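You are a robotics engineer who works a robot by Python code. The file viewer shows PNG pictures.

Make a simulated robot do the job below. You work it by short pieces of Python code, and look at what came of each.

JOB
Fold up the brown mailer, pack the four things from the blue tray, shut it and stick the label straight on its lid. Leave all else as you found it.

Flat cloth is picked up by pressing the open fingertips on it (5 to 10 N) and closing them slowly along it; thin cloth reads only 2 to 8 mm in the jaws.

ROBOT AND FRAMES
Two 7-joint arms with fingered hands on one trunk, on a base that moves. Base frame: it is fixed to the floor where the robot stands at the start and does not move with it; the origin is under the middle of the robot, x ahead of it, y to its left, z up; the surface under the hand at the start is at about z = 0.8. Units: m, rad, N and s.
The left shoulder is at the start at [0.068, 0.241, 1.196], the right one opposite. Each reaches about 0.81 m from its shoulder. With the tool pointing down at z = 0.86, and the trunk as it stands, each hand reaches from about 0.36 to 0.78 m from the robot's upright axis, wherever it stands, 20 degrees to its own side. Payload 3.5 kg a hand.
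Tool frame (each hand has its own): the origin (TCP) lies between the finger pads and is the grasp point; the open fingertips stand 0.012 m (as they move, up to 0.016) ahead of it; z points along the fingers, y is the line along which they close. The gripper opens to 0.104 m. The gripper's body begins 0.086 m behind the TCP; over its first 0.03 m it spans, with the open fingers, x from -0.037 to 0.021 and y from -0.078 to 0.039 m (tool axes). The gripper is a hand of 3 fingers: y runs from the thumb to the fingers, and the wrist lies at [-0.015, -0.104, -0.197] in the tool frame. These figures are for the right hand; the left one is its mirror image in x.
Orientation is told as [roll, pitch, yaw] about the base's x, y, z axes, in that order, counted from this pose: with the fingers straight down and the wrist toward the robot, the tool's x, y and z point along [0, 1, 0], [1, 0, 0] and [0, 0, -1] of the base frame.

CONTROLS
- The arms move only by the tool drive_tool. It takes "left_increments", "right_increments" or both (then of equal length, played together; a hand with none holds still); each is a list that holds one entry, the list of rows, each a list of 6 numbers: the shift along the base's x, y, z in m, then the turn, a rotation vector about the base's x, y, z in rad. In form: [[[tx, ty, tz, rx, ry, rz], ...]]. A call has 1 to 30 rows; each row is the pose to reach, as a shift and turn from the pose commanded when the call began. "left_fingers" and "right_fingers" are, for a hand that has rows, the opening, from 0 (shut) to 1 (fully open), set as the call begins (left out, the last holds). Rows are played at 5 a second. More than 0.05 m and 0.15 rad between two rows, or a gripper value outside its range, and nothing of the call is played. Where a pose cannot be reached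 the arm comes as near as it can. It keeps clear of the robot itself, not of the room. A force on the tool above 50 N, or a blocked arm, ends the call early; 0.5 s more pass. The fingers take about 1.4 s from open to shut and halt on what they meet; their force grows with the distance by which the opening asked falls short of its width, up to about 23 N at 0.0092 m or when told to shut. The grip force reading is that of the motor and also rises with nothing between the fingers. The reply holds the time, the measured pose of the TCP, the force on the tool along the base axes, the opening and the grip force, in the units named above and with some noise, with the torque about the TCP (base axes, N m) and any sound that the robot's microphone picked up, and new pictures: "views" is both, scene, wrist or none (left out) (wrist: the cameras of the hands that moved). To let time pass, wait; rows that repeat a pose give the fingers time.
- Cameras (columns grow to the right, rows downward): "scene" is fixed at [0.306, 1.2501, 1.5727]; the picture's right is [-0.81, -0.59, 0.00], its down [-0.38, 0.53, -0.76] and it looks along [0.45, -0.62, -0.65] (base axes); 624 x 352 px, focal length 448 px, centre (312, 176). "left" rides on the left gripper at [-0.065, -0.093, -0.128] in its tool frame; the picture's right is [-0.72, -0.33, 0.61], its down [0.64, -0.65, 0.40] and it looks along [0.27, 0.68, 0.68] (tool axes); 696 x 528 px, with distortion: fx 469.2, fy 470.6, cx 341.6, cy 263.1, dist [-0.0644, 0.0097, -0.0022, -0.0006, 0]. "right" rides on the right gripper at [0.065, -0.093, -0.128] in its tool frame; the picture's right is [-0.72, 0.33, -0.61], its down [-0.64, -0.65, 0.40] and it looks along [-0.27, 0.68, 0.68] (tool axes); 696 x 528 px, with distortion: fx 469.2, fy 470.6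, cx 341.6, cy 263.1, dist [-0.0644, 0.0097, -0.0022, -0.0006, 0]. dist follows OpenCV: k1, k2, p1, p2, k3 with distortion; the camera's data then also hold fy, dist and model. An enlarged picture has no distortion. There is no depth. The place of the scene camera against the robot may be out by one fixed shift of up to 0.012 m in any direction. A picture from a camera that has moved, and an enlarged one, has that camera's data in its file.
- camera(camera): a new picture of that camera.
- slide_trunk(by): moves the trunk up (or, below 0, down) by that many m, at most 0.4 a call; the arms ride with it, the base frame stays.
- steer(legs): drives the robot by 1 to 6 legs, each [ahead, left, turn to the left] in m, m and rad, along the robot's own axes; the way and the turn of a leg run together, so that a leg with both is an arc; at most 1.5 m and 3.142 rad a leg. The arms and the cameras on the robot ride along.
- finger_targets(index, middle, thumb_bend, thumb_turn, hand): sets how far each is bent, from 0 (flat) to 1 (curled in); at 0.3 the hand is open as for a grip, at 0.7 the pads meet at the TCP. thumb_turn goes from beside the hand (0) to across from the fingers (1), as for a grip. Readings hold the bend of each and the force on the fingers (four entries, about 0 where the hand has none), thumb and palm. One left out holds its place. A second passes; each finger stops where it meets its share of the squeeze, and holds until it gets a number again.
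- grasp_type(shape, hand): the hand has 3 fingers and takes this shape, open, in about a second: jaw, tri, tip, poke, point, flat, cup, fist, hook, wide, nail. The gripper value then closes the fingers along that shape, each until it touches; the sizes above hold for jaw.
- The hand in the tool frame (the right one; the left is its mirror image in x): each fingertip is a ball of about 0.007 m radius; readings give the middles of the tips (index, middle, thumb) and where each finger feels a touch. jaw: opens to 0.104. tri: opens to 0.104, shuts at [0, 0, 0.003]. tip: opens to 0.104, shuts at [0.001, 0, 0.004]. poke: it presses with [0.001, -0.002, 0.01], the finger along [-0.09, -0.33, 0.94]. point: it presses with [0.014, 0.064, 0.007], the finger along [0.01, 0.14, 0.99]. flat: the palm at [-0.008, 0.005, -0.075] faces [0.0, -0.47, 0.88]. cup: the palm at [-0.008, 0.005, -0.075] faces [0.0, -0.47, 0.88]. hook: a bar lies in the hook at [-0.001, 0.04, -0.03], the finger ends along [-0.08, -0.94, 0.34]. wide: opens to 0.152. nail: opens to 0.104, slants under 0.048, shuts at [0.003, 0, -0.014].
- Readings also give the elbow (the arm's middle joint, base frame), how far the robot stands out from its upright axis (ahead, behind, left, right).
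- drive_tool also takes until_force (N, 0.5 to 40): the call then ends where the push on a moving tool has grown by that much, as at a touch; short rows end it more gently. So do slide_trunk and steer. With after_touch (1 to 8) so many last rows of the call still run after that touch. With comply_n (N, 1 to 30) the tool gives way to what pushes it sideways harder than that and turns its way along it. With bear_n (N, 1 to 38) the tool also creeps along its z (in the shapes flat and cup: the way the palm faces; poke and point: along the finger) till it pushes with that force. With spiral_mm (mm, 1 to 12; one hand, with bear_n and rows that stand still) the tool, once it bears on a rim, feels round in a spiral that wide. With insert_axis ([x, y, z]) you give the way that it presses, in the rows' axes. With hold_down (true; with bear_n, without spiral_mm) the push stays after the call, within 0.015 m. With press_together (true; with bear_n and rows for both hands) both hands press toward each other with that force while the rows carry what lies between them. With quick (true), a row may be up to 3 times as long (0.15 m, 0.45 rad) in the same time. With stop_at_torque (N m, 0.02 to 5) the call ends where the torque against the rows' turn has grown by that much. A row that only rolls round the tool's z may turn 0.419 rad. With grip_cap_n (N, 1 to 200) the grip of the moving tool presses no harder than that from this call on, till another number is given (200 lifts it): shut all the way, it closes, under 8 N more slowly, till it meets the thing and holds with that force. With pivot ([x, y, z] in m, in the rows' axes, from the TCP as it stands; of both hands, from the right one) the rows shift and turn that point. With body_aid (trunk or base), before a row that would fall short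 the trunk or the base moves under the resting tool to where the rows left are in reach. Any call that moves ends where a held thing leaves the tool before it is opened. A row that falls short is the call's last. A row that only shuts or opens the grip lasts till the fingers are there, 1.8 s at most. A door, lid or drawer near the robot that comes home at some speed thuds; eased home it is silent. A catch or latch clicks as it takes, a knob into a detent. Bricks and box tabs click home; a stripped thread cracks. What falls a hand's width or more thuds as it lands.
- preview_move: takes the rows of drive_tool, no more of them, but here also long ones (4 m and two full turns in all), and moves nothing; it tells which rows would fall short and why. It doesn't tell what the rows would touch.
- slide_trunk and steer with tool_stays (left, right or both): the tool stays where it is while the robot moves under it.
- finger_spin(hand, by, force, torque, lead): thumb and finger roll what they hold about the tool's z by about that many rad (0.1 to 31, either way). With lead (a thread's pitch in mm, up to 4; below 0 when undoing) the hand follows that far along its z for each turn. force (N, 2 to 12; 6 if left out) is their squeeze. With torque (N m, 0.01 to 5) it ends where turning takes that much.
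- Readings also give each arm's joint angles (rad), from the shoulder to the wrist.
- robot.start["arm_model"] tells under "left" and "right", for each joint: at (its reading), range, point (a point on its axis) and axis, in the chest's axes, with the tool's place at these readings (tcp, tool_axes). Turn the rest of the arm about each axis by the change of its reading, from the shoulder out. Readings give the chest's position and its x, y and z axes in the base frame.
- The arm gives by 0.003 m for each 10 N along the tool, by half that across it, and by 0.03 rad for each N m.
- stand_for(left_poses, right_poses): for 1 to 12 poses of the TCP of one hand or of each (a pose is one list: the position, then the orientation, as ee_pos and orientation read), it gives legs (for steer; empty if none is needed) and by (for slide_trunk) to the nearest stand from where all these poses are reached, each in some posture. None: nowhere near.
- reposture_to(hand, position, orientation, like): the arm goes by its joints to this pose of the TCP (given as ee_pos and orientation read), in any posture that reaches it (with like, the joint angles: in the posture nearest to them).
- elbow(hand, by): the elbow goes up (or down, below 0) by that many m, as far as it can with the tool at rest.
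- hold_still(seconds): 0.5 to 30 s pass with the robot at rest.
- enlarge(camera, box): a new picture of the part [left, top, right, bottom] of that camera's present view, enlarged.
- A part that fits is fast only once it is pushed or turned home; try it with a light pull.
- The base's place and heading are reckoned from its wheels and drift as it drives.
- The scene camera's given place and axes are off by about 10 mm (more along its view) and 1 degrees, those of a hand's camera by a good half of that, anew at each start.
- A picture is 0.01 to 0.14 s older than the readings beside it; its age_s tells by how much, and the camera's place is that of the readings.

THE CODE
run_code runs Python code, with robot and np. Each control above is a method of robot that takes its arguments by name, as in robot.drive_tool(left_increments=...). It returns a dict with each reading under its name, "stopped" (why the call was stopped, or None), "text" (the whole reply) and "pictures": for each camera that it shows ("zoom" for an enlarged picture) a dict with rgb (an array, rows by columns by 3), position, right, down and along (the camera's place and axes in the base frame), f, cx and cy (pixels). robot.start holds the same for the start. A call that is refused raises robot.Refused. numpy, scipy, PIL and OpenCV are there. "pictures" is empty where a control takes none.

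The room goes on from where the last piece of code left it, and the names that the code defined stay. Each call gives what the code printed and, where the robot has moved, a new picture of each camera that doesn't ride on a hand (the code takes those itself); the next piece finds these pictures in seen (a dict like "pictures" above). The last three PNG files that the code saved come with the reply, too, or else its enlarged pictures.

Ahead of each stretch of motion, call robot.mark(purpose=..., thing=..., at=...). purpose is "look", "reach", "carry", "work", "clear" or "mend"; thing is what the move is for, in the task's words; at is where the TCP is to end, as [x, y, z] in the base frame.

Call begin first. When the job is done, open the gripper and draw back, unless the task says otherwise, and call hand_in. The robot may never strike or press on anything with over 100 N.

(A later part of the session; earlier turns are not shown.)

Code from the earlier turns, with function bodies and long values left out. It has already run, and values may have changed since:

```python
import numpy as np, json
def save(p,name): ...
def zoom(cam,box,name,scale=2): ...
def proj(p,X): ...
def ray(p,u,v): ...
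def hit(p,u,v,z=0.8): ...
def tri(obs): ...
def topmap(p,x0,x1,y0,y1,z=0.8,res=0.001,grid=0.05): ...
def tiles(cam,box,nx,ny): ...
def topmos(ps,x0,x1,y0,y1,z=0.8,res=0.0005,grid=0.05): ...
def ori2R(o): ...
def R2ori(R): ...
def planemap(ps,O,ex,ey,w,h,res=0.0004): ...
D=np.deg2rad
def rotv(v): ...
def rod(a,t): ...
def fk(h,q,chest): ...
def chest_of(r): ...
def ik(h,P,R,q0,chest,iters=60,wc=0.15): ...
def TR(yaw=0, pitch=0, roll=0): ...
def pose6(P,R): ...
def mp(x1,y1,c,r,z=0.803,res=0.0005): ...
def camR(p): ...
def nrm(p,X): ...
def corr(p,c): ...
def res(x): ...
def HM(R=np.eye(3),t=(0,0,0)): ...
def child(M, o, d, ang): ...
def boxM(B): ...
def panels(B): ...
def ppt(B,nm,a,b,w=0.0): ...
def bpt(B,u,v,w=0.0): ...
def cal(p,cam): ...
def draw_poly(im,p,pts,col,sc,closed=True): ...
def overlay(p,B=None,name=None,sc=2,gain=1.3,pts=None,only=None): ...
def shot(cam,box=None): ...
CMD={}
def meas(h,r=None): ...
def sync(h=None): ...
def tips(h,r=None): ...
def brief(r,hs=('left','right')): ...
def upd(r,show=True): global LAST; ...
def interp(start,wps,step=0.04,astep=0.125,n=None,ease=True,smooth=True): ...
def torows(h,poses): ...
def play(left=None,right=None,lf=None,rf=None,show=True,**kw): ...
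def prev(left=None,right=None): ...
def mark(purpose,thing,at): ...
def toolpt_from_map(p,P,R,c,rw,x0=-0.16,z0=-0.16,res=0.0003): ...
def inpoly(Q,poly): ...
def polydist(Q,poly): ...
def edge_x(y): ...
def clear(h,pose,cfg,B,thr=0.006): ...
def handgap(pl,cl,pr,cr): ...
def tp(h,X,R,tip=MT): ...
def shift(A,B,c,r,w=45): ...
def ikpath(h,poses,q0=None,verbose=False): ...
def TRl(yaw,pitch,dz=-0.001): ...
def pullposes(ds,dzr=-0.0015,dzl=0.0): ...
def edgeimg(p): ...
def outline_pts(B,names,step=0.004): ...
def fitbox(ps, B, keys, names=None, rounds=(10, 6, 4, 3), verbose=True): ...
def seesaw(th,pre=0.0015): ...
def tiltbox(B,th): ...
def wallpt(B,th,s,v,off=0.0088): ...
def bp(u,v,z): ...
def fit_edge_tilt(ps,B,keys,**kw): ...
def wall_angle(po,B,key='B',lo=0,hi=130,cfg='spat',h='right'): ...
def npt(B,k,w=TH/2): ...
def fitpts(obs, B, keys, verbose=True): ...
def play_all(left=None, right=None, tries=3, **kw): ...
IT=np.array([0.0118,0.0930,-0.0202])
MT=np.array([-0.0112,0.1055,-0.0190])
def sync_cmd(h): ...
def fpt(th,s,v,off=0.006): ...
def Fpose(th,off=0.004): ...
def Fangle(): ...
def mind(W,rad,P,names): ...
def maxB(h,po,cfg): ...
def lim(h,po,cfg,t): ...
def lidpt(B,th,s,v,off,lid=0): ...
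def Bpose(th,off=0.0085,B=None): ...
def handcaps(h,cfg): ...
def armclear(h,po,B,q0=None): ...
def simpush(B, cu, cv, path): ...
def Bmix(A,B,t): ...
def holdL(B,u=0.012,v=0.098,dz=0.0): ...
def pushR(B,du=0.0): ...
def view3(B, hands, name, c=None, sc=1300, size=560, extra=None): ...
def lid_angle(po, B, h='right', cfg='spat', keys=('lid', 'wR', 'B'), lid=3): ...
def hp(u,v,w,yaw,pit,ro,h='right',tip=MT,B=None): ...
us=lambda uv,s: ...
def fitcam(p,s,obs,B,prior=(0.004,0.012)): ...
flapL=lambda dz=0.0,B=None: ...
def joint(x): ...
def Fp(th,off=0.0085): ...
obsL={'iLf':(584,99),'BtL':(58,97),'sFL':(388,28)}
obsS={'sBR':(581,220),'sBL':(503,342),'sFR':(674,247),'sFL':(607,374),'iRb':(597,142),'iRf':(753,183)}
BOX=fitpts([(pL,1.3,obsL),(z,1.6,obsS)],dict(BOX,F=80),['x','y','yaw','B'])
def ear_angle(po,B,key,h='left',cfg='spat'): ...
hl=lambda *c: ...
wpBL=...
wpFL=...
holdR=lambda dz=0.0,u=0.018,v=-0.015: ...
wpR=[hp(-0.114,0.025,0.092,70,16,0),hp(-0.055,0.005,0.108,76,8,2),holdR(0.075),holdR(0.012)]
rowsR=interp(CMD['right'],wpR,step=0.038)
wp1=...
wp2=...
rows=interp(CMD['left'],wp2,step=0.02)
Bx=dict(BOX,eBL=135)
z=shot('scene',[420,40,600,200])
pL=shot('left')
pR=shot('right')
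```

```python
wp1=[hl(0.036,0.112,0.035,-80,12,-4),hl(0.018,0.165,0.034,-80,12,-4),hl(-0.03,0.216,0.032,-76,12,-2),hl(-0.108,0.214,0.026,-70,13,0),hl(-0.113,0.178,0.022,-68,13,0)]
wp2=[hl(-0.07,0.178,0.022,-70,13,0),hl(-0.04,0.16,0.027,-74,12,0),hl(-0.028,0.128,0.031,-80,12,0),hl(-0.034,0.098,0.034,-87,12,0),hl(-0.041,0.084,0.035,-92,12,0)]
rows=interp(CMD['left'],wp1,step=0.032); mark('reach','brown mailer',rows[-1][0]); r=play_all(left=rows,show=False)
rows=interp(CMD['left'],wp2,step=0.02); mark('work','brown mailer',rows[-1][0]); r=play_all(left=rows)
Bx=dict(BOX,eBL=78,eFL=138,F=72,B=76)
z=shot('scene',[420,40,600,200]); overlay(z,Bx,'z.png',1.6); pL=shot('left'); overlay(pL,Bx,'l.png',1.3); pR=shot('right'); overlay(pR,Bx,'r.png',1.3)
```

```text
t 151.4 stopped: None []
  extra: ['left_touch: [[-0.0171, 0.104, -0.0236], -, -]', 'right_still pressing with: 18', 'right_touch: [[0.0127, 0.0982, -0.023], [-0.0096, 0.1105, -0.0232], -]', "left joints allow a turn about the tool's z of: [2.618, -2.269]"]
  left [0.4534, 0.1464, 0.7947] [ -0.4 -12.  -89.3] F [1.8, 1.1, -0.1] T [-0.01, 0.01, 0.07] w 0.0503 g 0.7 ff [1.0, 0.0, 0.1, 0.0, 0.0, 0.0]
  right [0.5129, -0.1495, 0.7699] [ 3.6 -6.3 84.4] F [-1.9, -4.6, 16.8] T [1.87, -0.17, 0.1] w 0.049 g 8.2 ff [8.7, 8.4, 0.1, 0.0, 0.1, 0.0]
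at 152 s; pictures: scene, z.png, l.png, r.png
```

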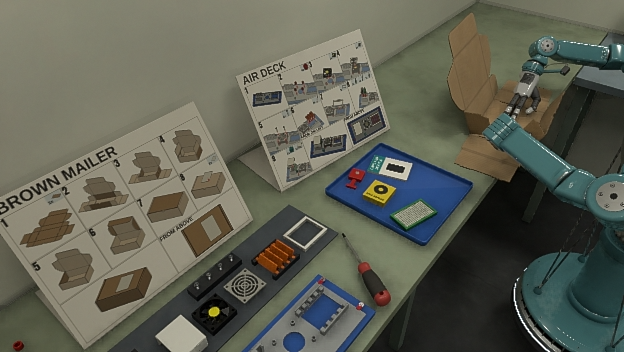

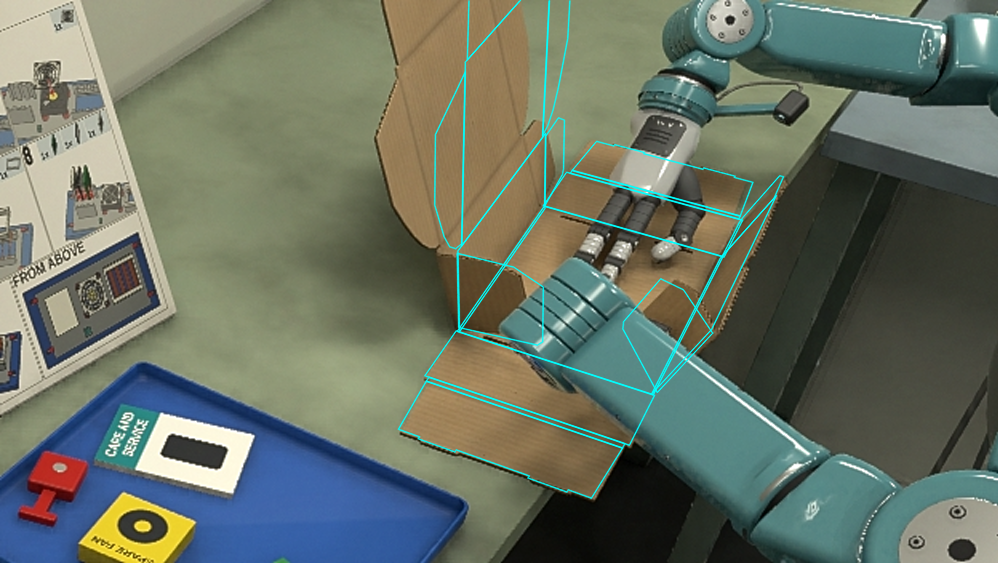

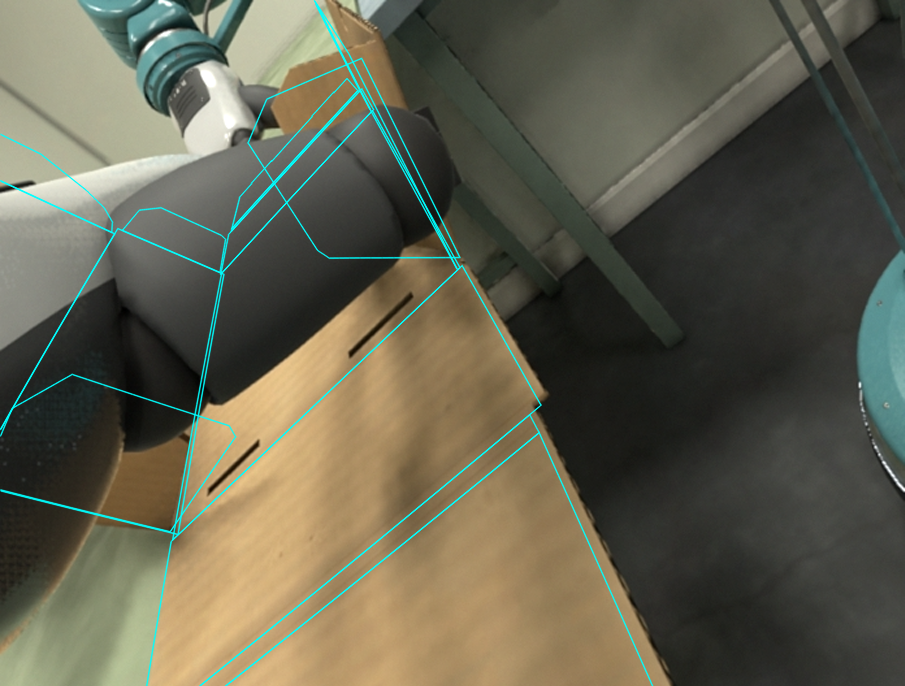

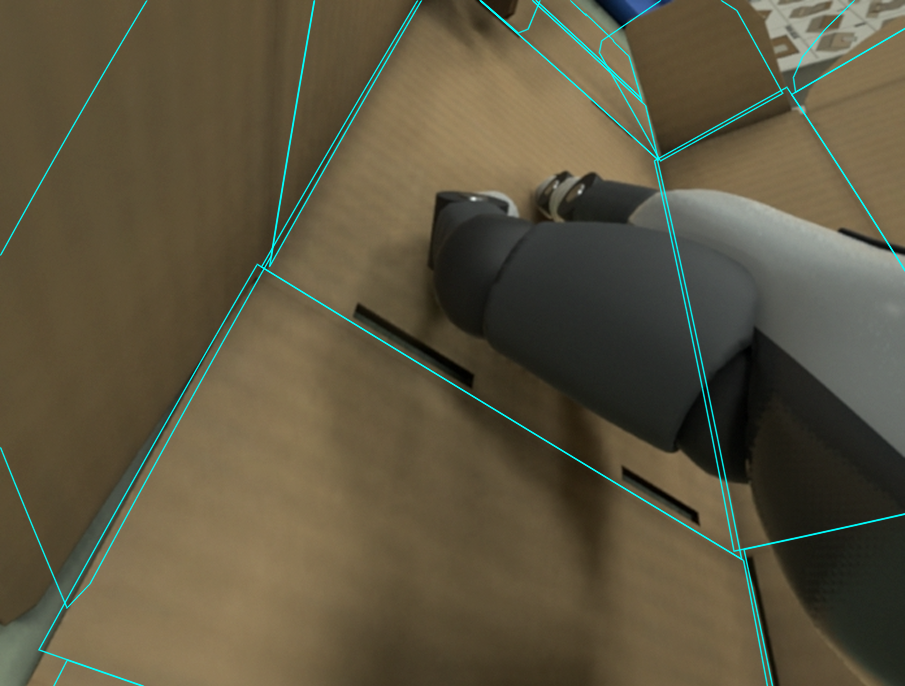

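```python
wp1=[hl(-0.030,0.115,0.034,-84,12,0),hl(-0.045,0.165,0.036,-76,13,0),hl(-0.10,0.175,0.045,-68,16,0),hl(-0.135,0.135,0.052,-64,19,0)]
rows=interp(CMD['left'],wp1,step=0.03)
print([clear('left',po,'spat',dict(BOX,F=62,eFL=75,eBL=75),0.004) for po in rows]); print(ikpath('left',rows))
mark('reach','brown mailer',rows[-1][0]); r=play_all(left=rows)
Bx=dict(BOX,eBL=75,eFL=75,F=68,B=63,lid=-2)
z=shot('scene',[420,20,600,200]); overlay(z,Bx,'z.png',1.6); pL=shot('left'); overlay(pL,Bx,'l.png',1.3); pR=shot('right'); overlay(pR,Bx,'r.png',1.3)
```

```text
[['eFL/middle0+ -8'], ['eFL/middle1+ -7'], [], [], [], [], [], [], []]
('err 0.0000 margin 0.20 elbow z 0.981', array([-0.73,  0.85,  0.05,  2.31,  1.44, -0.6 , -1.1 ]))
t 154.0 stopped: None []
  extra: ['right_still pressing with: 18', 'right_touch: [[0.0132, 0.0978, -0.0233], [-0.0095, 0.1111, -0.0234], -]', "left joints allow a turn about the tool's z of: [3.491, -1.047]"]
  left [0.3128, 0.1686, 0.8003] [ -0.3 -19.  -61.1] F [0.1, -0.7, 0.2] T [0.0, -0.02, -0.03] w 0.0504 g 0.1 ff [0.0, 0.1, 0.0, 0.0, 0.0, 0.0]
  right [0.5129, -0.1494, 0.7699] [ 3.6 -6.3 84.4] F [-0.8, -3.6, 16.2] T [1.85, -0.14, 0.09] w 0.0495 g 8.2 ff [8.6, 8.3, 0.0, 0.0, 0.1, 0.0]
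at 154 s; pictures: scene, z.png, l.png, r.png
```

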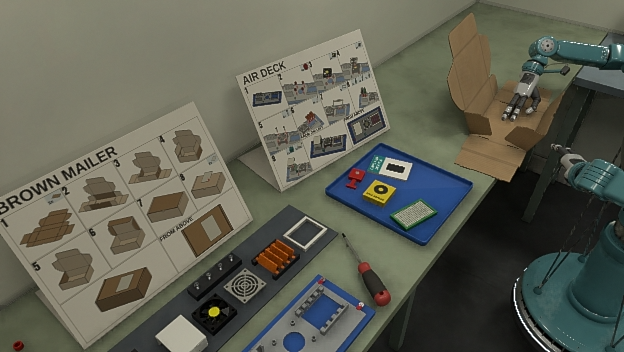

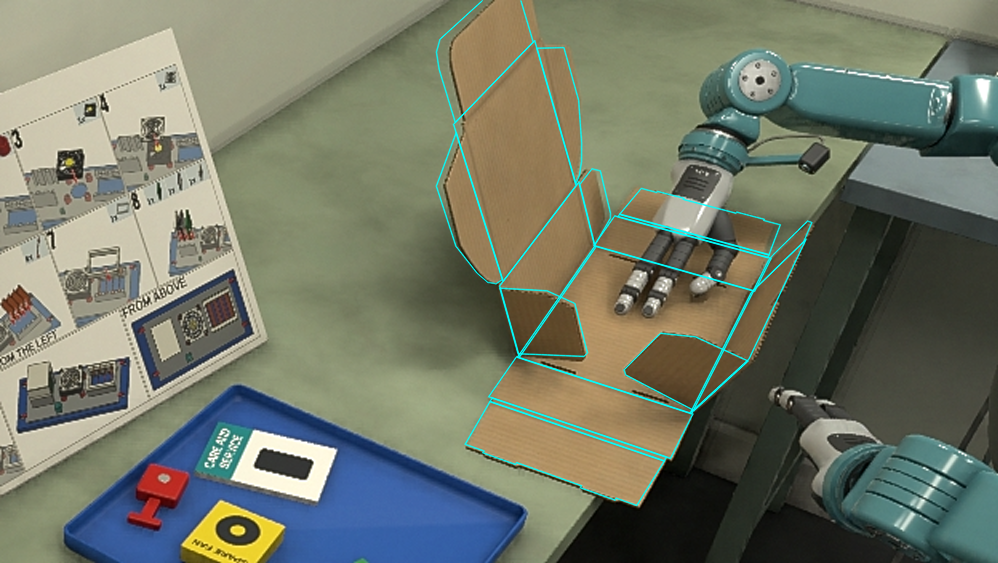

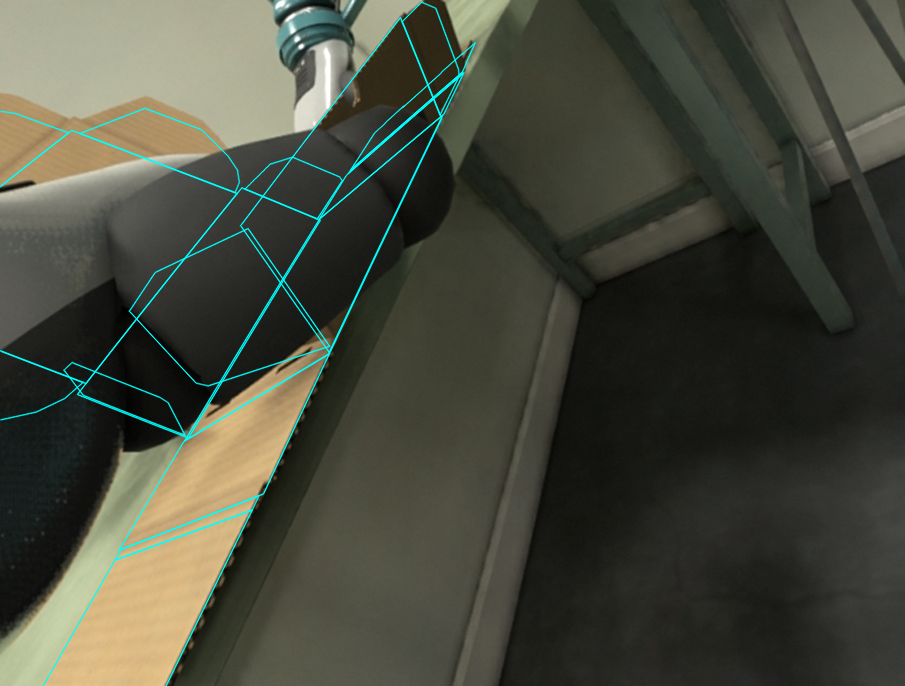

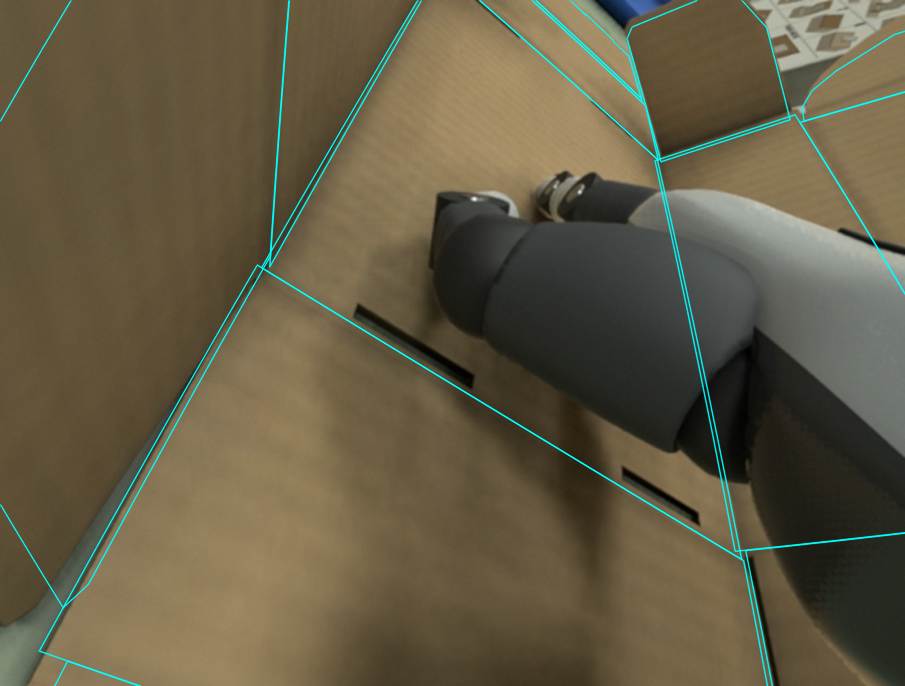

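```python
BOX.update(eBL=75,eFL=75,F=68,B=64,lid=-1,eFR=-8)
FpL=lambda th: tp('left',fpt(th,0.06,0.088,0.0085),TR(-62+BOX['yaw'],18,0),MT)
wp=[FpL(66),FpL(80),FpL(92),FpL(98)]
rows=interp(CMD['left'],wp,step=0.02); print(ikpath('left',rows),[clear('left',FpL(t),'spat',dict(BOX,F=t),0.006) for t in (66,98)])
mark('work','brown mailer',rows[-1][0]); r=play_all(left=rows+[rows[-1]])
wp=[FpL(82),hl(-0.112,0.125,0.062,-66,17,0),hl(-0.09,0.20,0.075,-72,15,-2)]
rows=interp(CMD['left'],wp,step=0.03); mark('reach','brown mailer',rows[-1][0]); r=play_all(left=rows,show=False)
Bx=dict(BOX,F=80)
z=shot('scene',[420,20,600,200]); overlay(z,Bx,'z.png',1.6); pL=shot('left'); overlay(pL,Bx,'l.png',1.3)
```

```text
('err 0.0000 margin 0.15 elbow z 0.985', array([-0.38,  0.73, -0.15,  2.32,  1.08, -0.77, -0.7 ])) [['F/middle2- -0'], ['F/middle2- 0']]
t 155.7 stopped: None []
  extra: ['left_touch: [-, [0.0153, 0.1142, -0.0193], -]', 'right_still pressing with: 18', 'right_touch: [[0.012, 0.0982, -0.0235], [-0.0107, 0.1112, -0.0226], -]', "left joints allow a turn about the tool's z of: [4.538, -1.047]"]
  left [0.3665, 0.1248, 0.8085] [ -0.3 -17.8 -59.6] F [-3.4, 0.8, -0.3] T [0.04, -0.13, -0.23] w 0.0505 g 1.6 ff [0.0, 4.0, 0.0, 0.1, 0.0, 0.0]
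  right [0.513, -0.149, 0.7698] [ 3.7 -6.3 84.3] F [-0.3, -2.9, 16.7] T [1.81, -0.18, -0.02] w 0.0494 g 8.5 ff [8.4, 8.4, 0.0, 0.0, 0.0, 0.0]
at 157 s; pictures: scene, z.png, l.png
```

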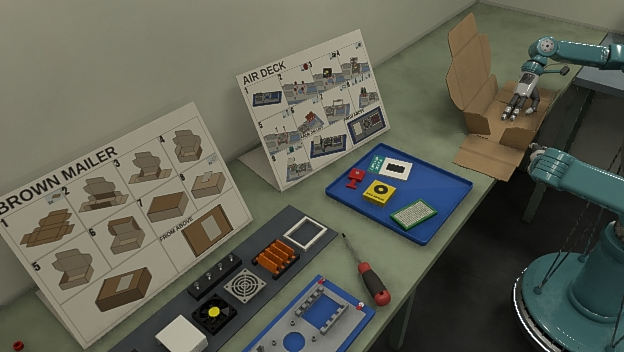

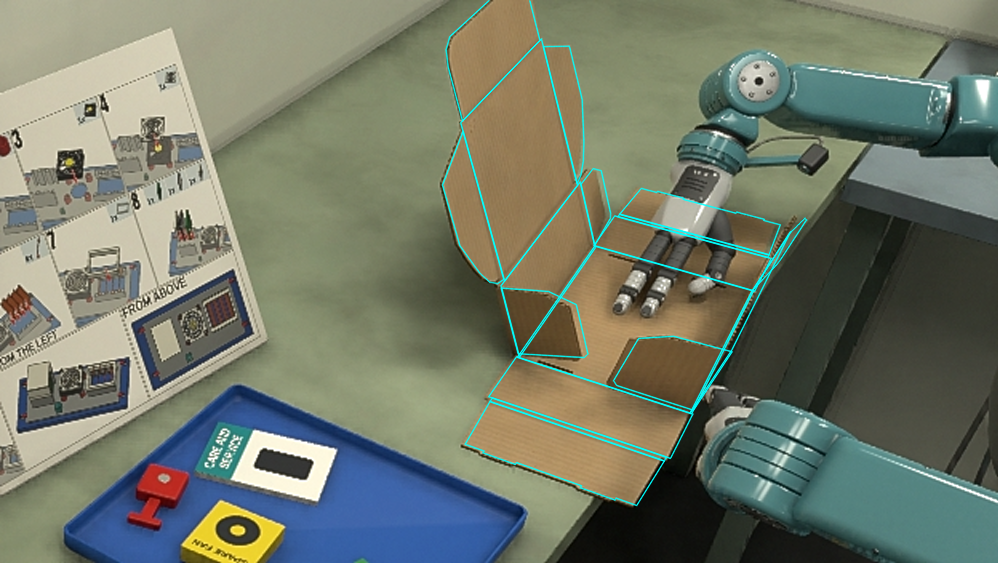

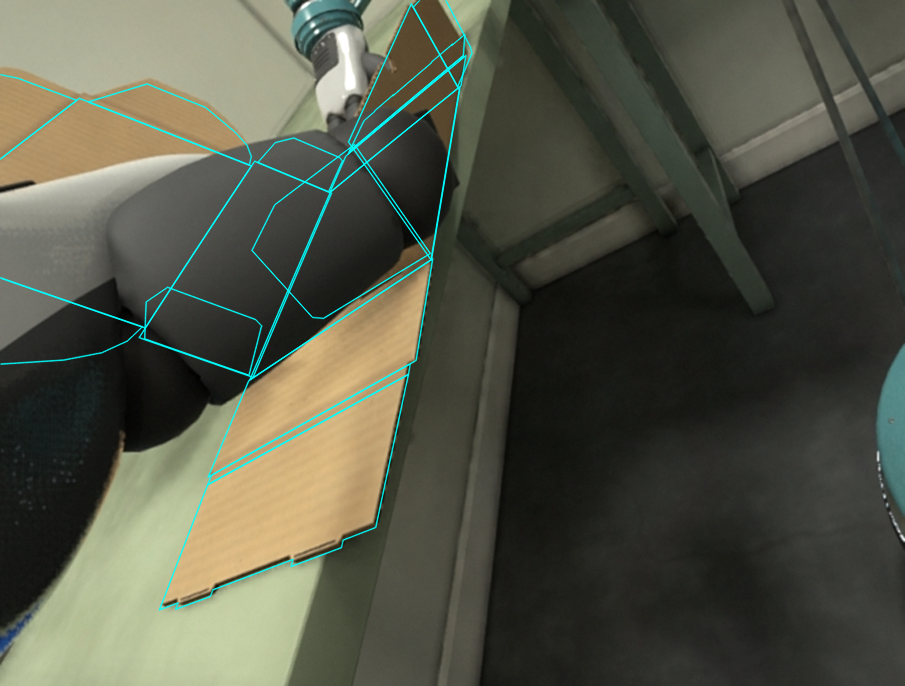

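```python
BOX.update(F=83,eFL=71,eBL=72,x=BOX['x']+0.0015)
FT=np.array([-0.0025,0.059,0.0035])
def jaw(h,u,v,w,yaw,pit,g,ro=0,B=None):
    # pose with the middle of the two fingertips at (u,v,w), jaw opening g
    B=B or BOX; return tp(h,bpt(B,u,v,w),TR(yaw+B['yaw'],pit,ro),[-0.0025,0.007+0.052*g,0.0035])
def flapvw(S,s,off=0.0085): S=D(S); return 0.1232+s*np.cos(S)+off*np.sin(S), s*np.sin(S)-off*np.cos(S)
def rollvw(T,r,off=0.0085):
    cv=0.1232-0.0065*min(T,180)/180; cw=0.079-0.003*min(T,180)/180; T=D(T); return cv-r*np.sin(T)+off*np.cos(T), cw+r*np.cos(T)+off*np.sin(T)
ITl=np.array([0.0116,0.0961,-0.0249])
bw=lambda u,v,w=0.05: hp(u,v,w,-86,18,-3,'left',ITl)
wpW=[bw(0.03,0.215,0.062),bw(0.115,0.19,0.052),bw(0.128,0.145),bw(0.122,0.106),bw(0.10,0.104),bw(0.081,0.104)]
wpX=[bw(0.092,0.13),bw(0.075,0.20,0.052),hl(-0.03,0.25,0.04,-78,20,-2),hl(-0.10,0.262,0.018,-73,22,0),hl(-0.10,0.26,-0.018,-72,22,0),hl(-0.057,0.256,-0.022,-72,22,0)]
planS=[(-2,-0.057,-72),(8,-0.057,-72),(20,-0.054,-74),(35,-0.044,-78),(50,-0.03,-82),(65,-0.015,-86),(78,-0.003,-88),(85,0.0,-89)]
wpS=[hl(u,*flapvw(S,0.133),yw,22+S/40,0) for S,u,yw in planS]
G=0.55
wpT=[jaw('left',0,*rollvw(T,r),-90,p,G) for T,r,p in ((0,0.067,35),(15,0.065,33),(30,0.062,31),(45,0.058,28),(60,0.055,25),(75,0.053,21),(88,0.052,17),(98,0.052,14))]
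rowsW=interp(CMD['left'],wpW,step=0.034)
print('W',[(clear('left',po,'spat',dict(BOX,B=max(64,wall_angle(po,BOX,'B',60,100,h='left')) if i>len(rowsW)-5 else 64),0.006)) for i,po in enumerate(rowsW)],ikpath('left',rowsW))
rowsX=interp(wpW[-1],wpX,step=0.038)
print('X',[clear('left',po,'spat',dict(BOX,B=84),0.006) for po in rowsX],ikpath('left',rowsX))
Bq=dict(BOX,B=82,eFL=90,eBL=90)
for (S,u,yw),po in zip(planS,wpS): print('S',S,clear('left',po,'spat',dict(Bq,sL=S),0.006),ikpath('left',[po]*3)[0])
for T,po in zip((0,15,30,45,60,75,88,98),wpT): print('T',T,clear('left',po,G,dict(Bq,sL=90,iL=T),0.008),ikpath('left',[po]*3)[0],handgap(po,G,meas('right'),'spat')[0])
view3(dict(Bq,sL=90,iL=98),[('left',wpT[-1],G,(0,0,255)),('right',meas('right'),'spat',(255,0,0))],'a.png',sc=1000)
```

```text
W [[], [], [], [], [], [], [], [], [], [], [], ['B/index1- 0', 'eBL/index1- 1'], ['B/index2- 0', 'eBL/index1- 2']] ('err 0.0000 margin 0.47 elbow z 0.998', array([ 0.77,  0.55, -0.61,  1.1 ,  1.73, -1.3 , -1.43]))
X [['B/index2- -3', 'eBL/index2- -3'], [], [], [], [], [], [], [], [], [], [], [], ['iL/middle1- 1']] ('err 0.0000 margin 0.56 elbow z 0.990', array([-0.19,  0.81, -0.02,  1.48,  1.97, -1.12, -1.78]))
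S -2 ['iL/middle1+ -7'] err 0.0000 margin 0.87 elbow z 0.990
S 8 ['iL/middle1- -7'] err 0.0000 margin 0.87 elbow z 0.999
S 20 ['iL/middle1- -2'] err 0.0000 margin 0.85 elbow z 1.010
S 35 ['iL/middle2- -1'] err 0.0000 margin 0.81 elbow z 1.020
S 50 ['iL/middle2- -1'] err 0.0000 margin 0.79 elbow z 1.024
S 65 ['iL/middle2- -1'] err 0.0000 margin 0.75 elbow z 1.020
S 78 ['iL/middle2- -0'] err 0.0000 margin 0.74 elbow z 1.015
S 85 ['iL/middle2- -0'] err 0.0000 margin 0.74 elbow z 1.011
T 0 ['iL/middle2- -0'] err 0.0000 margin 0.76 elbow z 0.993 0.193
T 15 ['iL/middle2- -1'] err 0.0000 margin 0.73 elbow z 0.992 0.179
T 30 ['iL/middle2- -2'] err 0.0000 margin 0.71 elbow z 0.990 0.163
T 45 ['iL/middle2- -3'] err 0.0000 margin 0.70 elbow z 0.989 0.147
T 60 ['iL/middle2- -3'] err 0.0000 margin 0.70 elbow z 0.987 0.132
T 75 ['sL/thumb2- 7', 'tL/thumb2- 8', 'iL/middle2- -4'] err 0.0000 margin 0.69 elbow z 0.987 0.118
T 88 ['sL/thumb2- 6', 'tL/thumb2- 8', 'iL/middle2- -4'] err 0.0000 margin 0.69 elbow z 0.987 0.107
T 98 ['sL/thumb2- 5', 'tL/thumb2- 8', 'iL/middle2- -4'] err 0.0000 margin 0.69 elbow z 0.987 0.1
at 157 s; pictures: a.png
```

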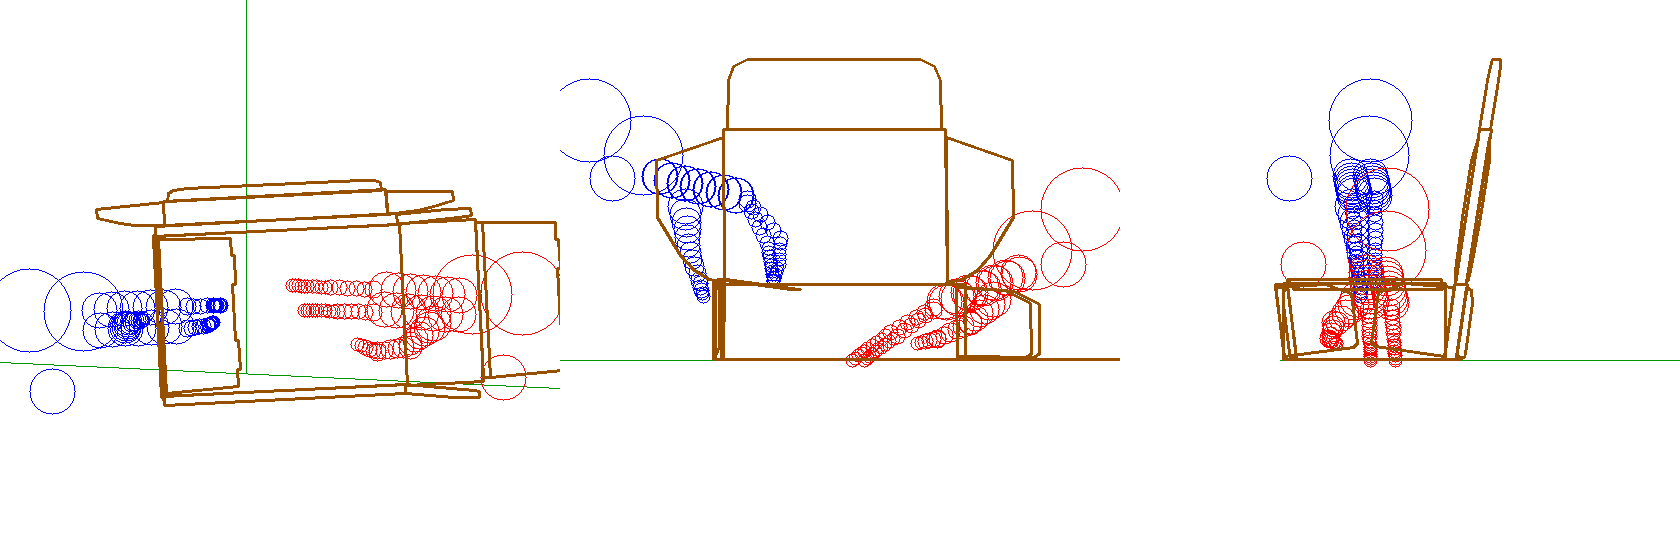

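```python
wpX=[bw(0.092,0.13),bw(0.075,0.20,0.052),hl(-0.03,0.25,0.04,-78,20,-2),hl(-0.098,0.262,0.016,-73,22,0),hl(-0.098,0.26,-0.024,-72,22,0),hl(-0.057,0.257,-0.028,-72,22,0)]
mark('work','brown mailer',wpW[-1][0]); r=play_all(left=rowsW+[rowsW[-1]])
rowsX=interp(CMD['left'],wpX,step=0.04); mark('reach','brown mailer',rowsX[-1][0]); r=play_all(left=rowsX,show=False)
z0=shot('scene',[420,20,600,200]); overlay(z0,dict(BOX,B=82),'r.png',1.4)
rowsS=interp(CMD['left'],wpS,step=0.024); mark('work','brown mailer',rowsS[-1][0]); r=play_all(left=rowsS)
Bx=dict(BOX,B=80,F=80,sL=85,eFL=88,eBL=88)
z=shot('scene',[420,20,600,200]); overlay(z,Bx,'z.png',1.6); pR=shot('right'); overlay(pR,Bx,'l.png',1.3)
```

```text
t 160.7 stopped: None []
  extra: ['left_touch: [[-0.0179, 0.0833, -0.038], -, -]', 'right_still pressing with: 18', 'right_touch: [[0.013, 0.0978, -0.0228], [-0.0081, 0.1121, -0.0232], -]', "left joints allow a turn about the tool's z of: [0.698, -2.967]"]
  left [0.5874, 0.1601, 0.796] [ -4.1 -18.2 -82. ] F [5.3, 3.2, -0.4] T [-0.15, 0.35, 0.39] w 0.0497 g 3.4 ff [5.9, 0.1, 0.0, 0.1, 0.0, 0.0]
  right [0.5127, -0.1467, 0.7676] [ 3.6 -6.3 84.6] F [-2.2, -2.8, 17.3] T [1.88, -0.22, 0.2] w 0.05 g 9.2 ff [9.2, 8.6, 0.1, 0.0, 0.1, 0.0]
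t 166.3 stopped: None []
  extra: ['left_touch: [-, [0.0213, 0.1092, -0.015], -]', 'right_still pressing with: 18', 'right_touch: [[0.0133, 0.099, -0.0232], [-0.009, 0.1121, -0.023], -]', "left joints allow a turn about the tool's z of: [2.269, -3.491]"]
  left [0.4865, 0.196, 0.8729] [ -0.5 -24.2 -86.2] F [-0.1, 0.1, 0.5] T [-0.06, 0.0, 0.01] w 0.0514 g 0.8 ff [0.0, 0.8, 0.1, 0.1, 0.1, 0.0]
  right [0.5122, -0.1465, 0.7676] [ 3.6 -6.2 84.7] F [-1.7, -1.4, 17.2] T [1.85, -0.17, 0.21] w 0.0495 g 8.6 ff [8.8, 8.4, 0.0, 0.0, 0.1, 0.0]
at 166 s; pictures: scene, r.png, z.png, l.png
```

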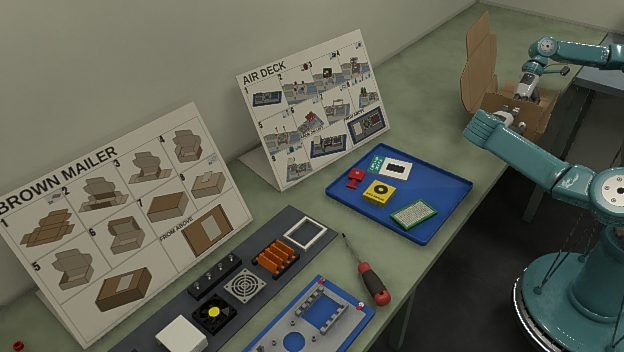

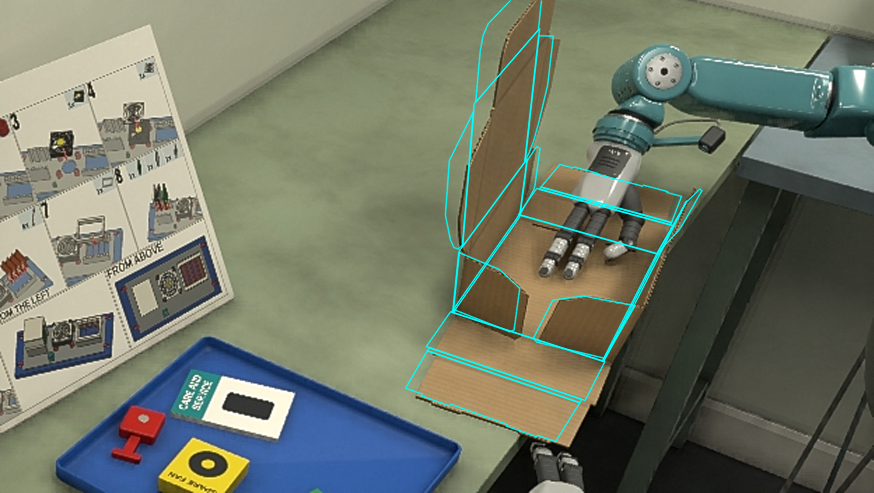

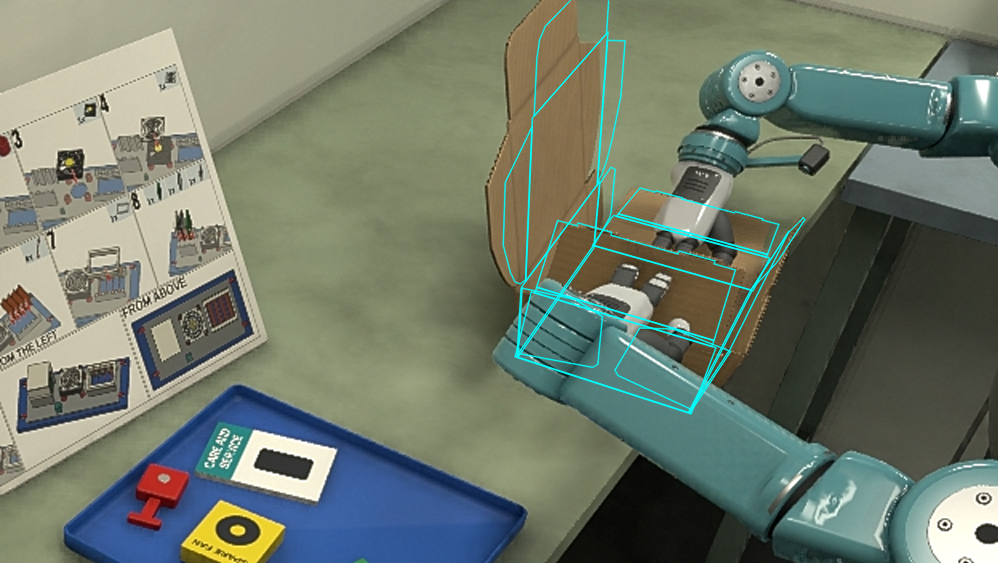

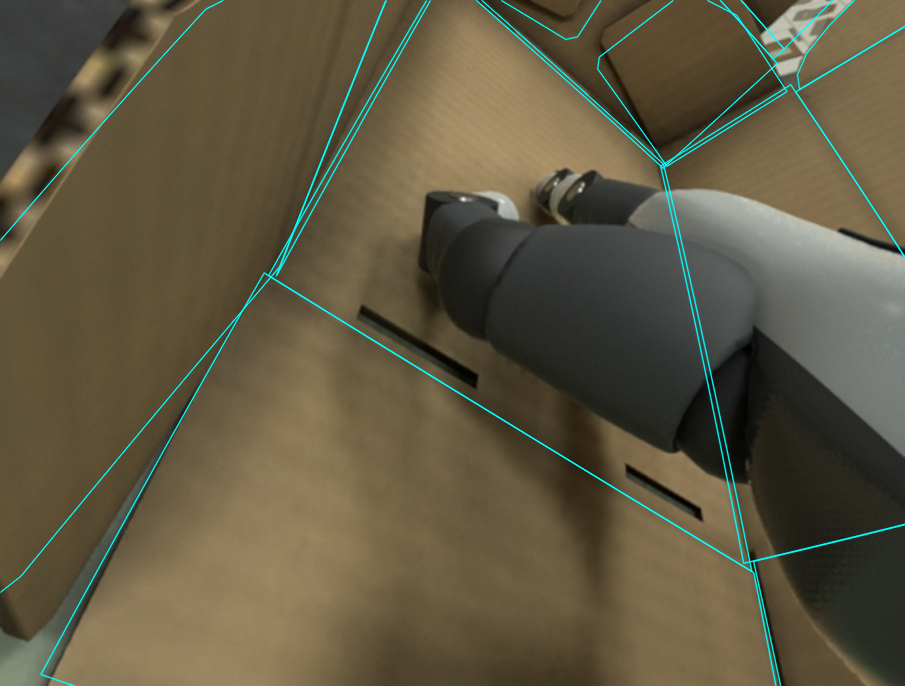

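```python
obsR={'sFR':(418,345),'sBR':(664,492),'cBL':(657,146),'BtL':(787,85)}
obsS={'lidL':(507,121),'wR1':(600,43),'iRb':(638,189),'iRf':(778,225),'FtL':(741,356),'iLf':(750,272),'iLb':(567,224),'BtL':(524,289)}
Bx=fitpts([(pR,1.3,obsR),(z,1.6,obsS)],Bx,['x','y','yaw','B','F','lid','sL'])
overlay(z,Bx,'z.png',1.6); overlay(pR,Bx,'r.png',1.3); pL=shot('left'); overlay(pL,Bx,'l.png',1.3)
```

```text
{'x': 0.5054, 'y': -0.0334, 'yaw': 4.3181, 'B': 74.3944, 'F': 79.3265, 'lid': -3.0509, 'sL': 85.3219}
  res {'sFR': 1.5, 'sBR': 1.4, 'cBL': 4.7, 'BtL': 1.9, 'lidL': 0.4, 'wR1': 0.5, 'iRb': 0.8, 'iRf': 1.8, 'FtL': 4.0, 'iLf': 2.5, 'iLb': 0.3}
at 166 s; pictures: z.png, r.png, l.png
```

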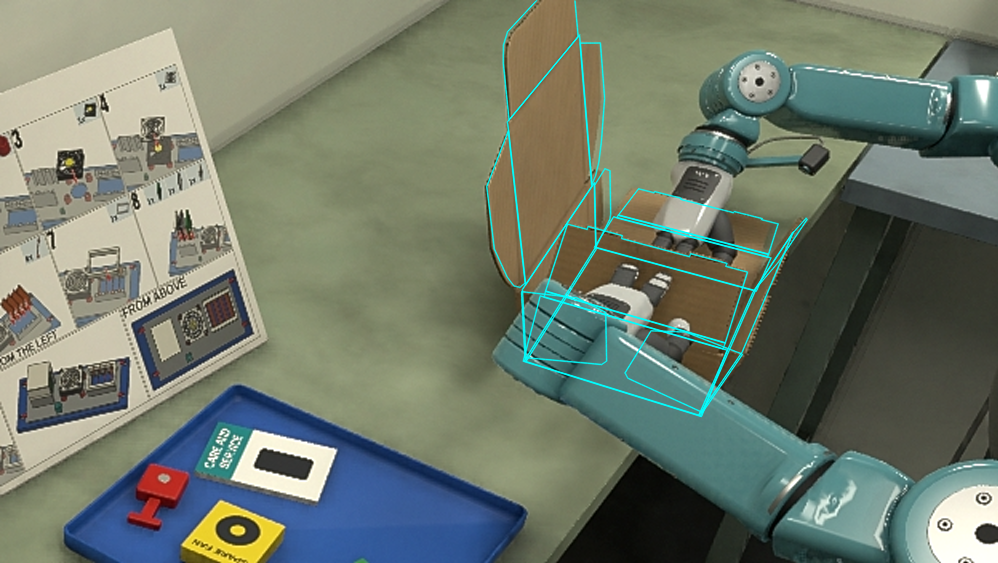

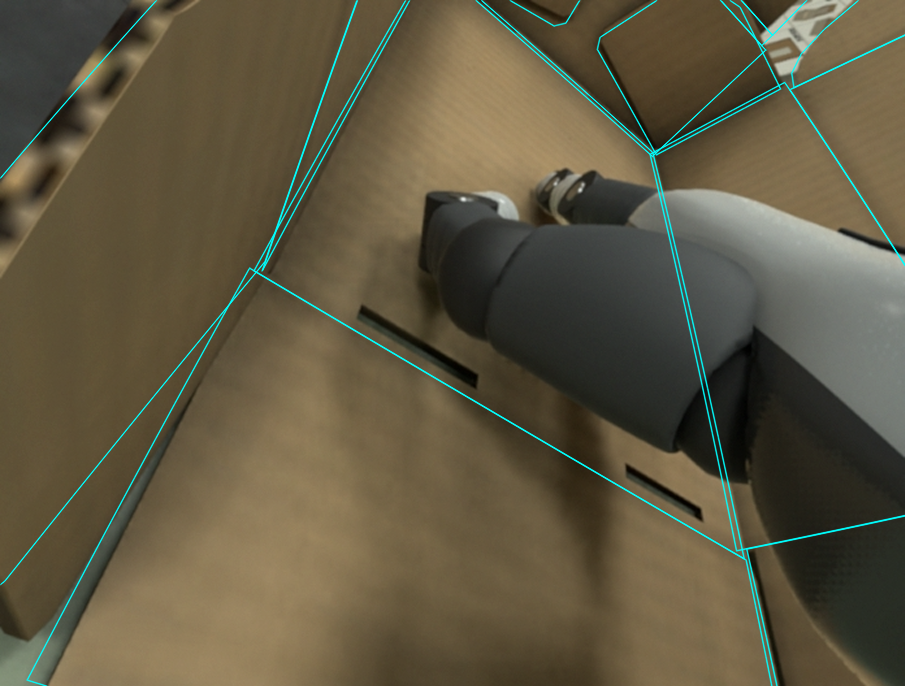

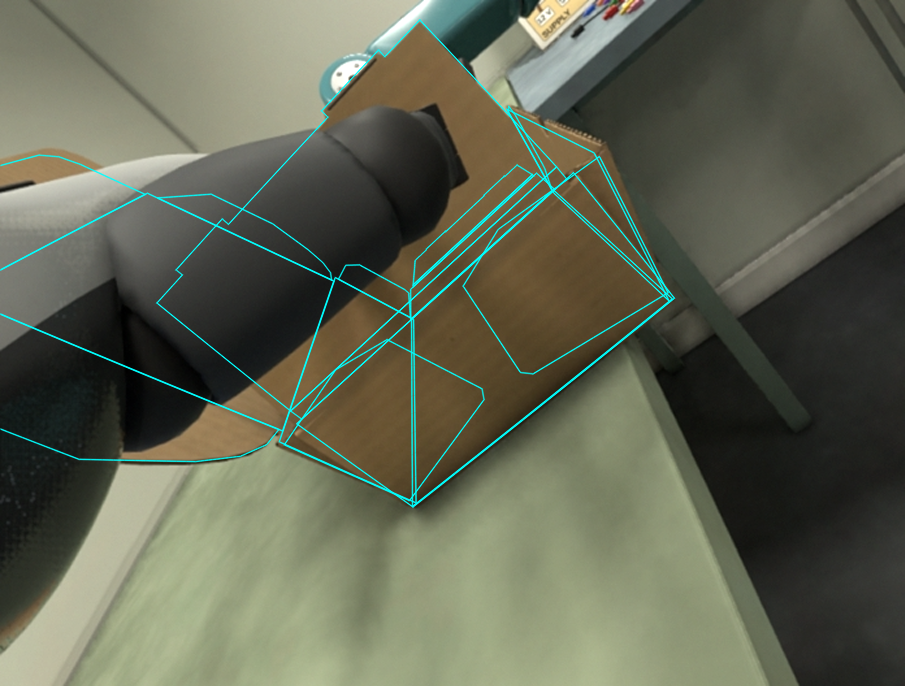

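```python
BOX=dict(Bx,F=76,B=74,x=0.5062)
wpT=[jaw('left',0,*rollvw(T,r,0.0095),-90,p,G) for T,r,p in ((0,0.066,35),(15,0.065,33),(30,0.062,31),(45,0.058,28),(60,0.055,25),(75,0.053,21),(86,0.052,17))]
P0,R0=CMD['left']; st=jaw('left',0,*flapvw(84,0.142),-90,35,G)
sw=interp(CMD['left'],[st],n=20,ease=False)
rows=[sw[i] for i in (0,2,6,11,16,19)]
mark('work','brown mailer',wpT[-1][0])
r=play_all(left=rows,lf=G)
print(np.round([(np.linalg.inv(boxM(BOX))@np.r_[t,1])[:3] for t in tips('left')],4))
r=play_all(left=interp(CMD['left'],wpT[:4],step=0.016))
Bx=dict(BOX,sL=93,iL=42,eFL=100,eBL=100)
z=shot('scene',[420,20,600,200]); overlay(z,Bx,'z.png',1.6); pR=shot('right'); overlay(pR,Bx,'r.png',1.3); pL=shot('left'); overlay(pL,Bx,'l.png',1.3)
```

```text
t 168.2 stopped: None []
  extra: ['left_touch: [-, [0.0111, 0.0517, -0.0001], -]', 'right_still pressing with: 18', 'right_touch: [[0.0139, 0.0982, -0.0229], [-0.0084, 0.1123, -0.0234], -]', "left joints allow a turn about the tool's z of: [2.443, -0.873]"]
  left [0.4911, 0.144, 0.9246] [ -0.4 -34.9 -85.7] F [0.6, 0.8, 0.4] T [-0.06, 0.01, 0.03] w 0.0567 g 0.1 ff [0.0, 0.7, 0.1, 0.1, 0.0, 0.0]
  right [0.5122, -0.1465, 0.7676] [ 3.6 -6.2 84.7] F [-1.7, -1.8, 17.1] T [1.82, -0.23, 0.18] w 0.0492 g 9.0 ff [8.8, 8.5, 0.0, 0.0, 0.1, 0.0]
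[[-0.0076  0.147   0.1399]
 [ 0.0088  0.1457  0.1412]
 [-0.0013  0.2072  0.0998]]
t 169.5 stopped: None []
  extra: ['left_touch: [[-0.0097, 0.0375, 0.0108], -, -]', 'right_still pressing with: 18', 'right_touch: [[0.014, 0.0989, -0.0231], [-0.0084, 0.1121, -0.0229], -]', "left joints allow a turn about the tool's z of: [2.618, -2.269]"]
  left [0.4954, 0.0865, 0.9129] [ -0.5 -28.1 -85.7] F [0.6, 0.8, 1.9] T [-0.11, 0.03, -0.02] w 0.0566 g 0.1 ff [2.4, 0.1, 0.0, 0.0, 0.0, 0.1]
  right [0.5122, -0.1465, 0.7676] [ 3.6 -6.2 84.7] F [-1.4, -1.1, 16.9] T [1.81, -0.22, 0.17] w 0.0492 g 8.5 ff [8.7, 8.4, 0.0, 0.1, 0.0, 0.0]
at 170 s; pictures: scene, z.png, r.png, l.png
```

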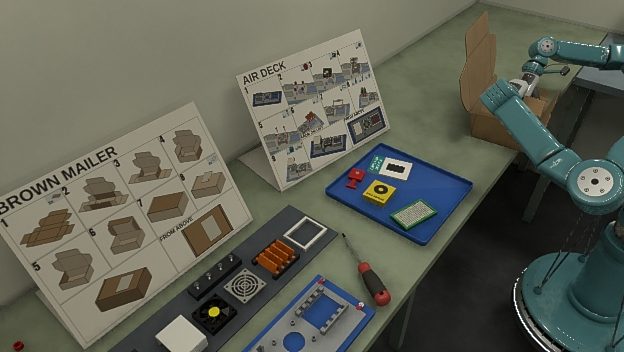

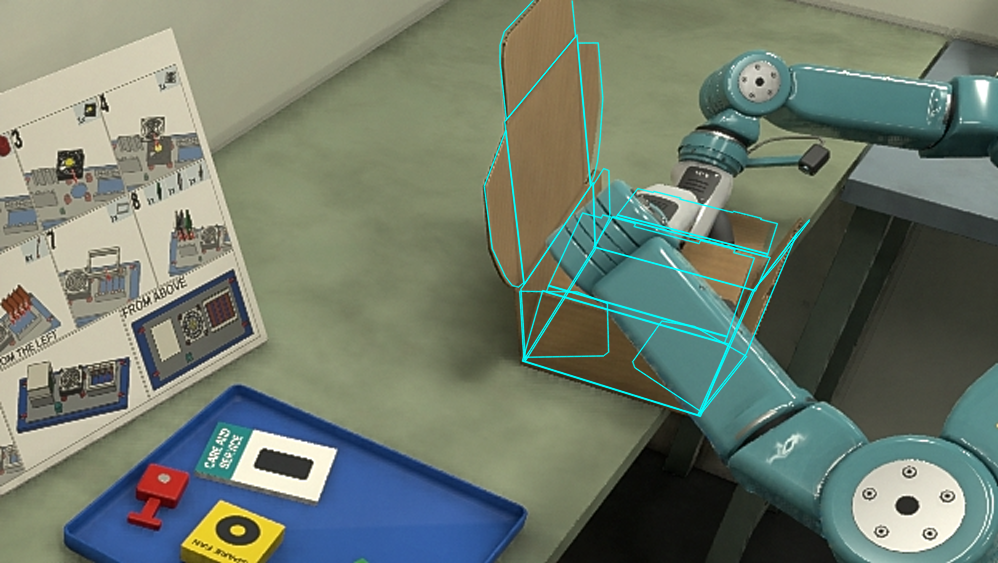

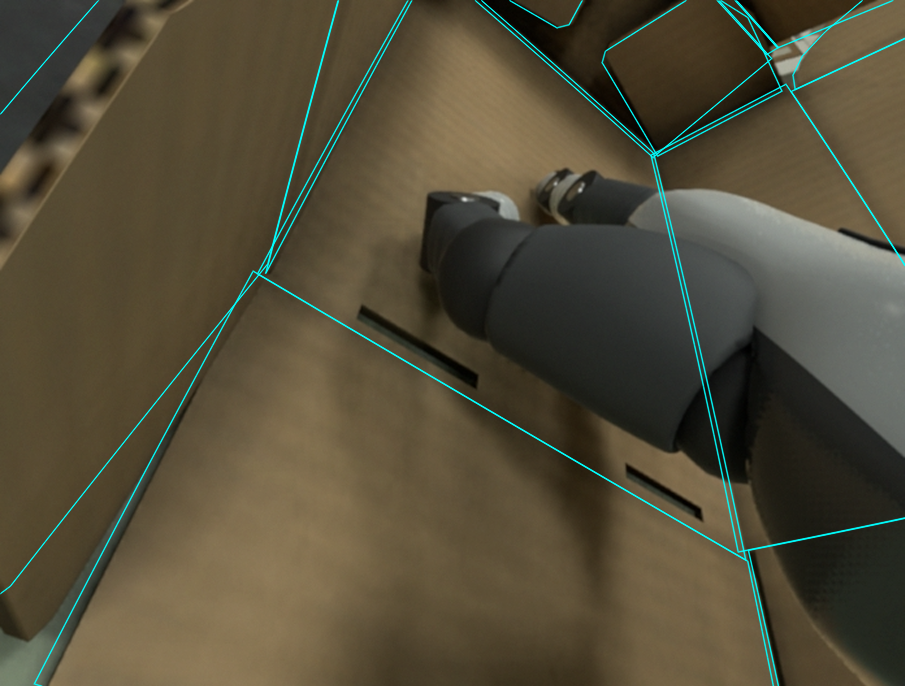

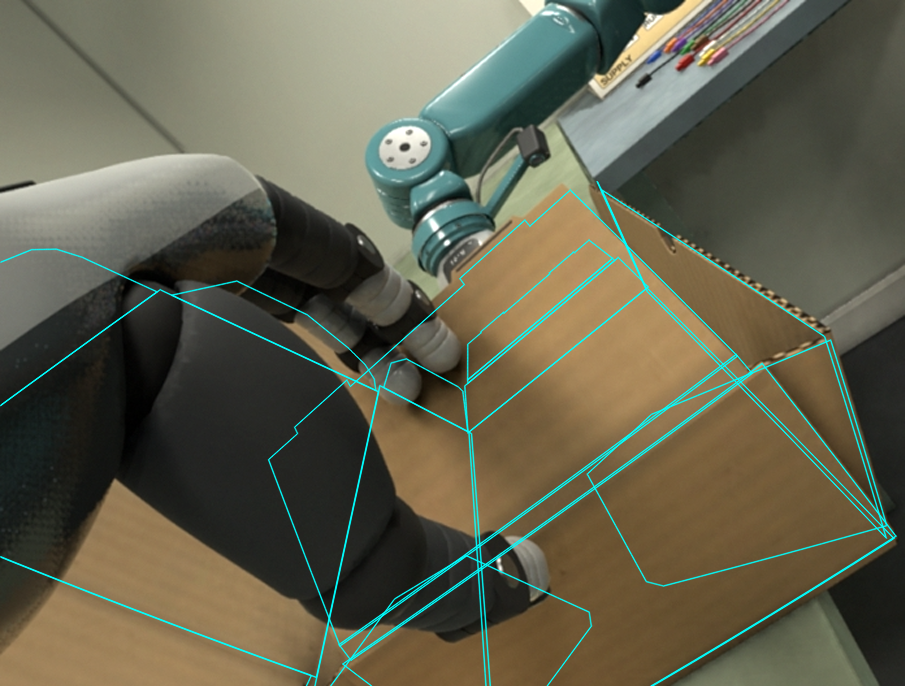

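```python
wpT=[jaw('left',0,*rollvw(T,r,0.0095),-90,p,G) for T,r,p in ((60,0.056,25),(75,0.055,21),(88,0.054,17),(100,0.054,14))]
r=play_all(left=interp(CMD['left'],wpT,step=0.014))
Bx=dict(BOX,sL=91,iL=98,eFL=95,eBL=95)
z=shot('scene',[420,20,600,200]); overlay(z,Bx,'z.png',1.6); pR=shot('right'); overlay(pR,Bx,'r.png',1.3); pL=shot('left'); overlay(pL,Bx,'l.png',1.5,only=['F','B','sL','lid'])
```

```text
t 170.8 stopped: None []
  extra: ['left_touch: [[-0.0082, 0.0372, 0.0117], [0.0092, 0.0318, 0.0097], -]', 'right_still pressing with: 18', 'right_touch: [[0.0129, 0.0987, -0.023], [-0.0086, 0.1125, -0.0233], -]', "left joints allow a turn about the tool's z of: [2.793, -2.094]"]
  left [0.4968, 0.0661, 0.8831] [  0.2 -15.2 -85.8] F [-1.3, 3.6, 16.3] T [-0.5, -0.13, -0.04] w 0.0557 g 0.1 ff [3.3, 11.5, 0.1, 0.0, 0.0, 0.0]
  right [0.5108, -0.1472, 0.7682] [ 3.6 -6.2 84.6] F [-2.2, -1.8, 16.8] T [1.82, -0.21, 0.18] w 0.0493 g 8.4 ff [8.7, 8.4, 0.1, 0.1, 0.0, 0.0]
at 171 s; pictures: scene, z.png, r.png, l.png
```

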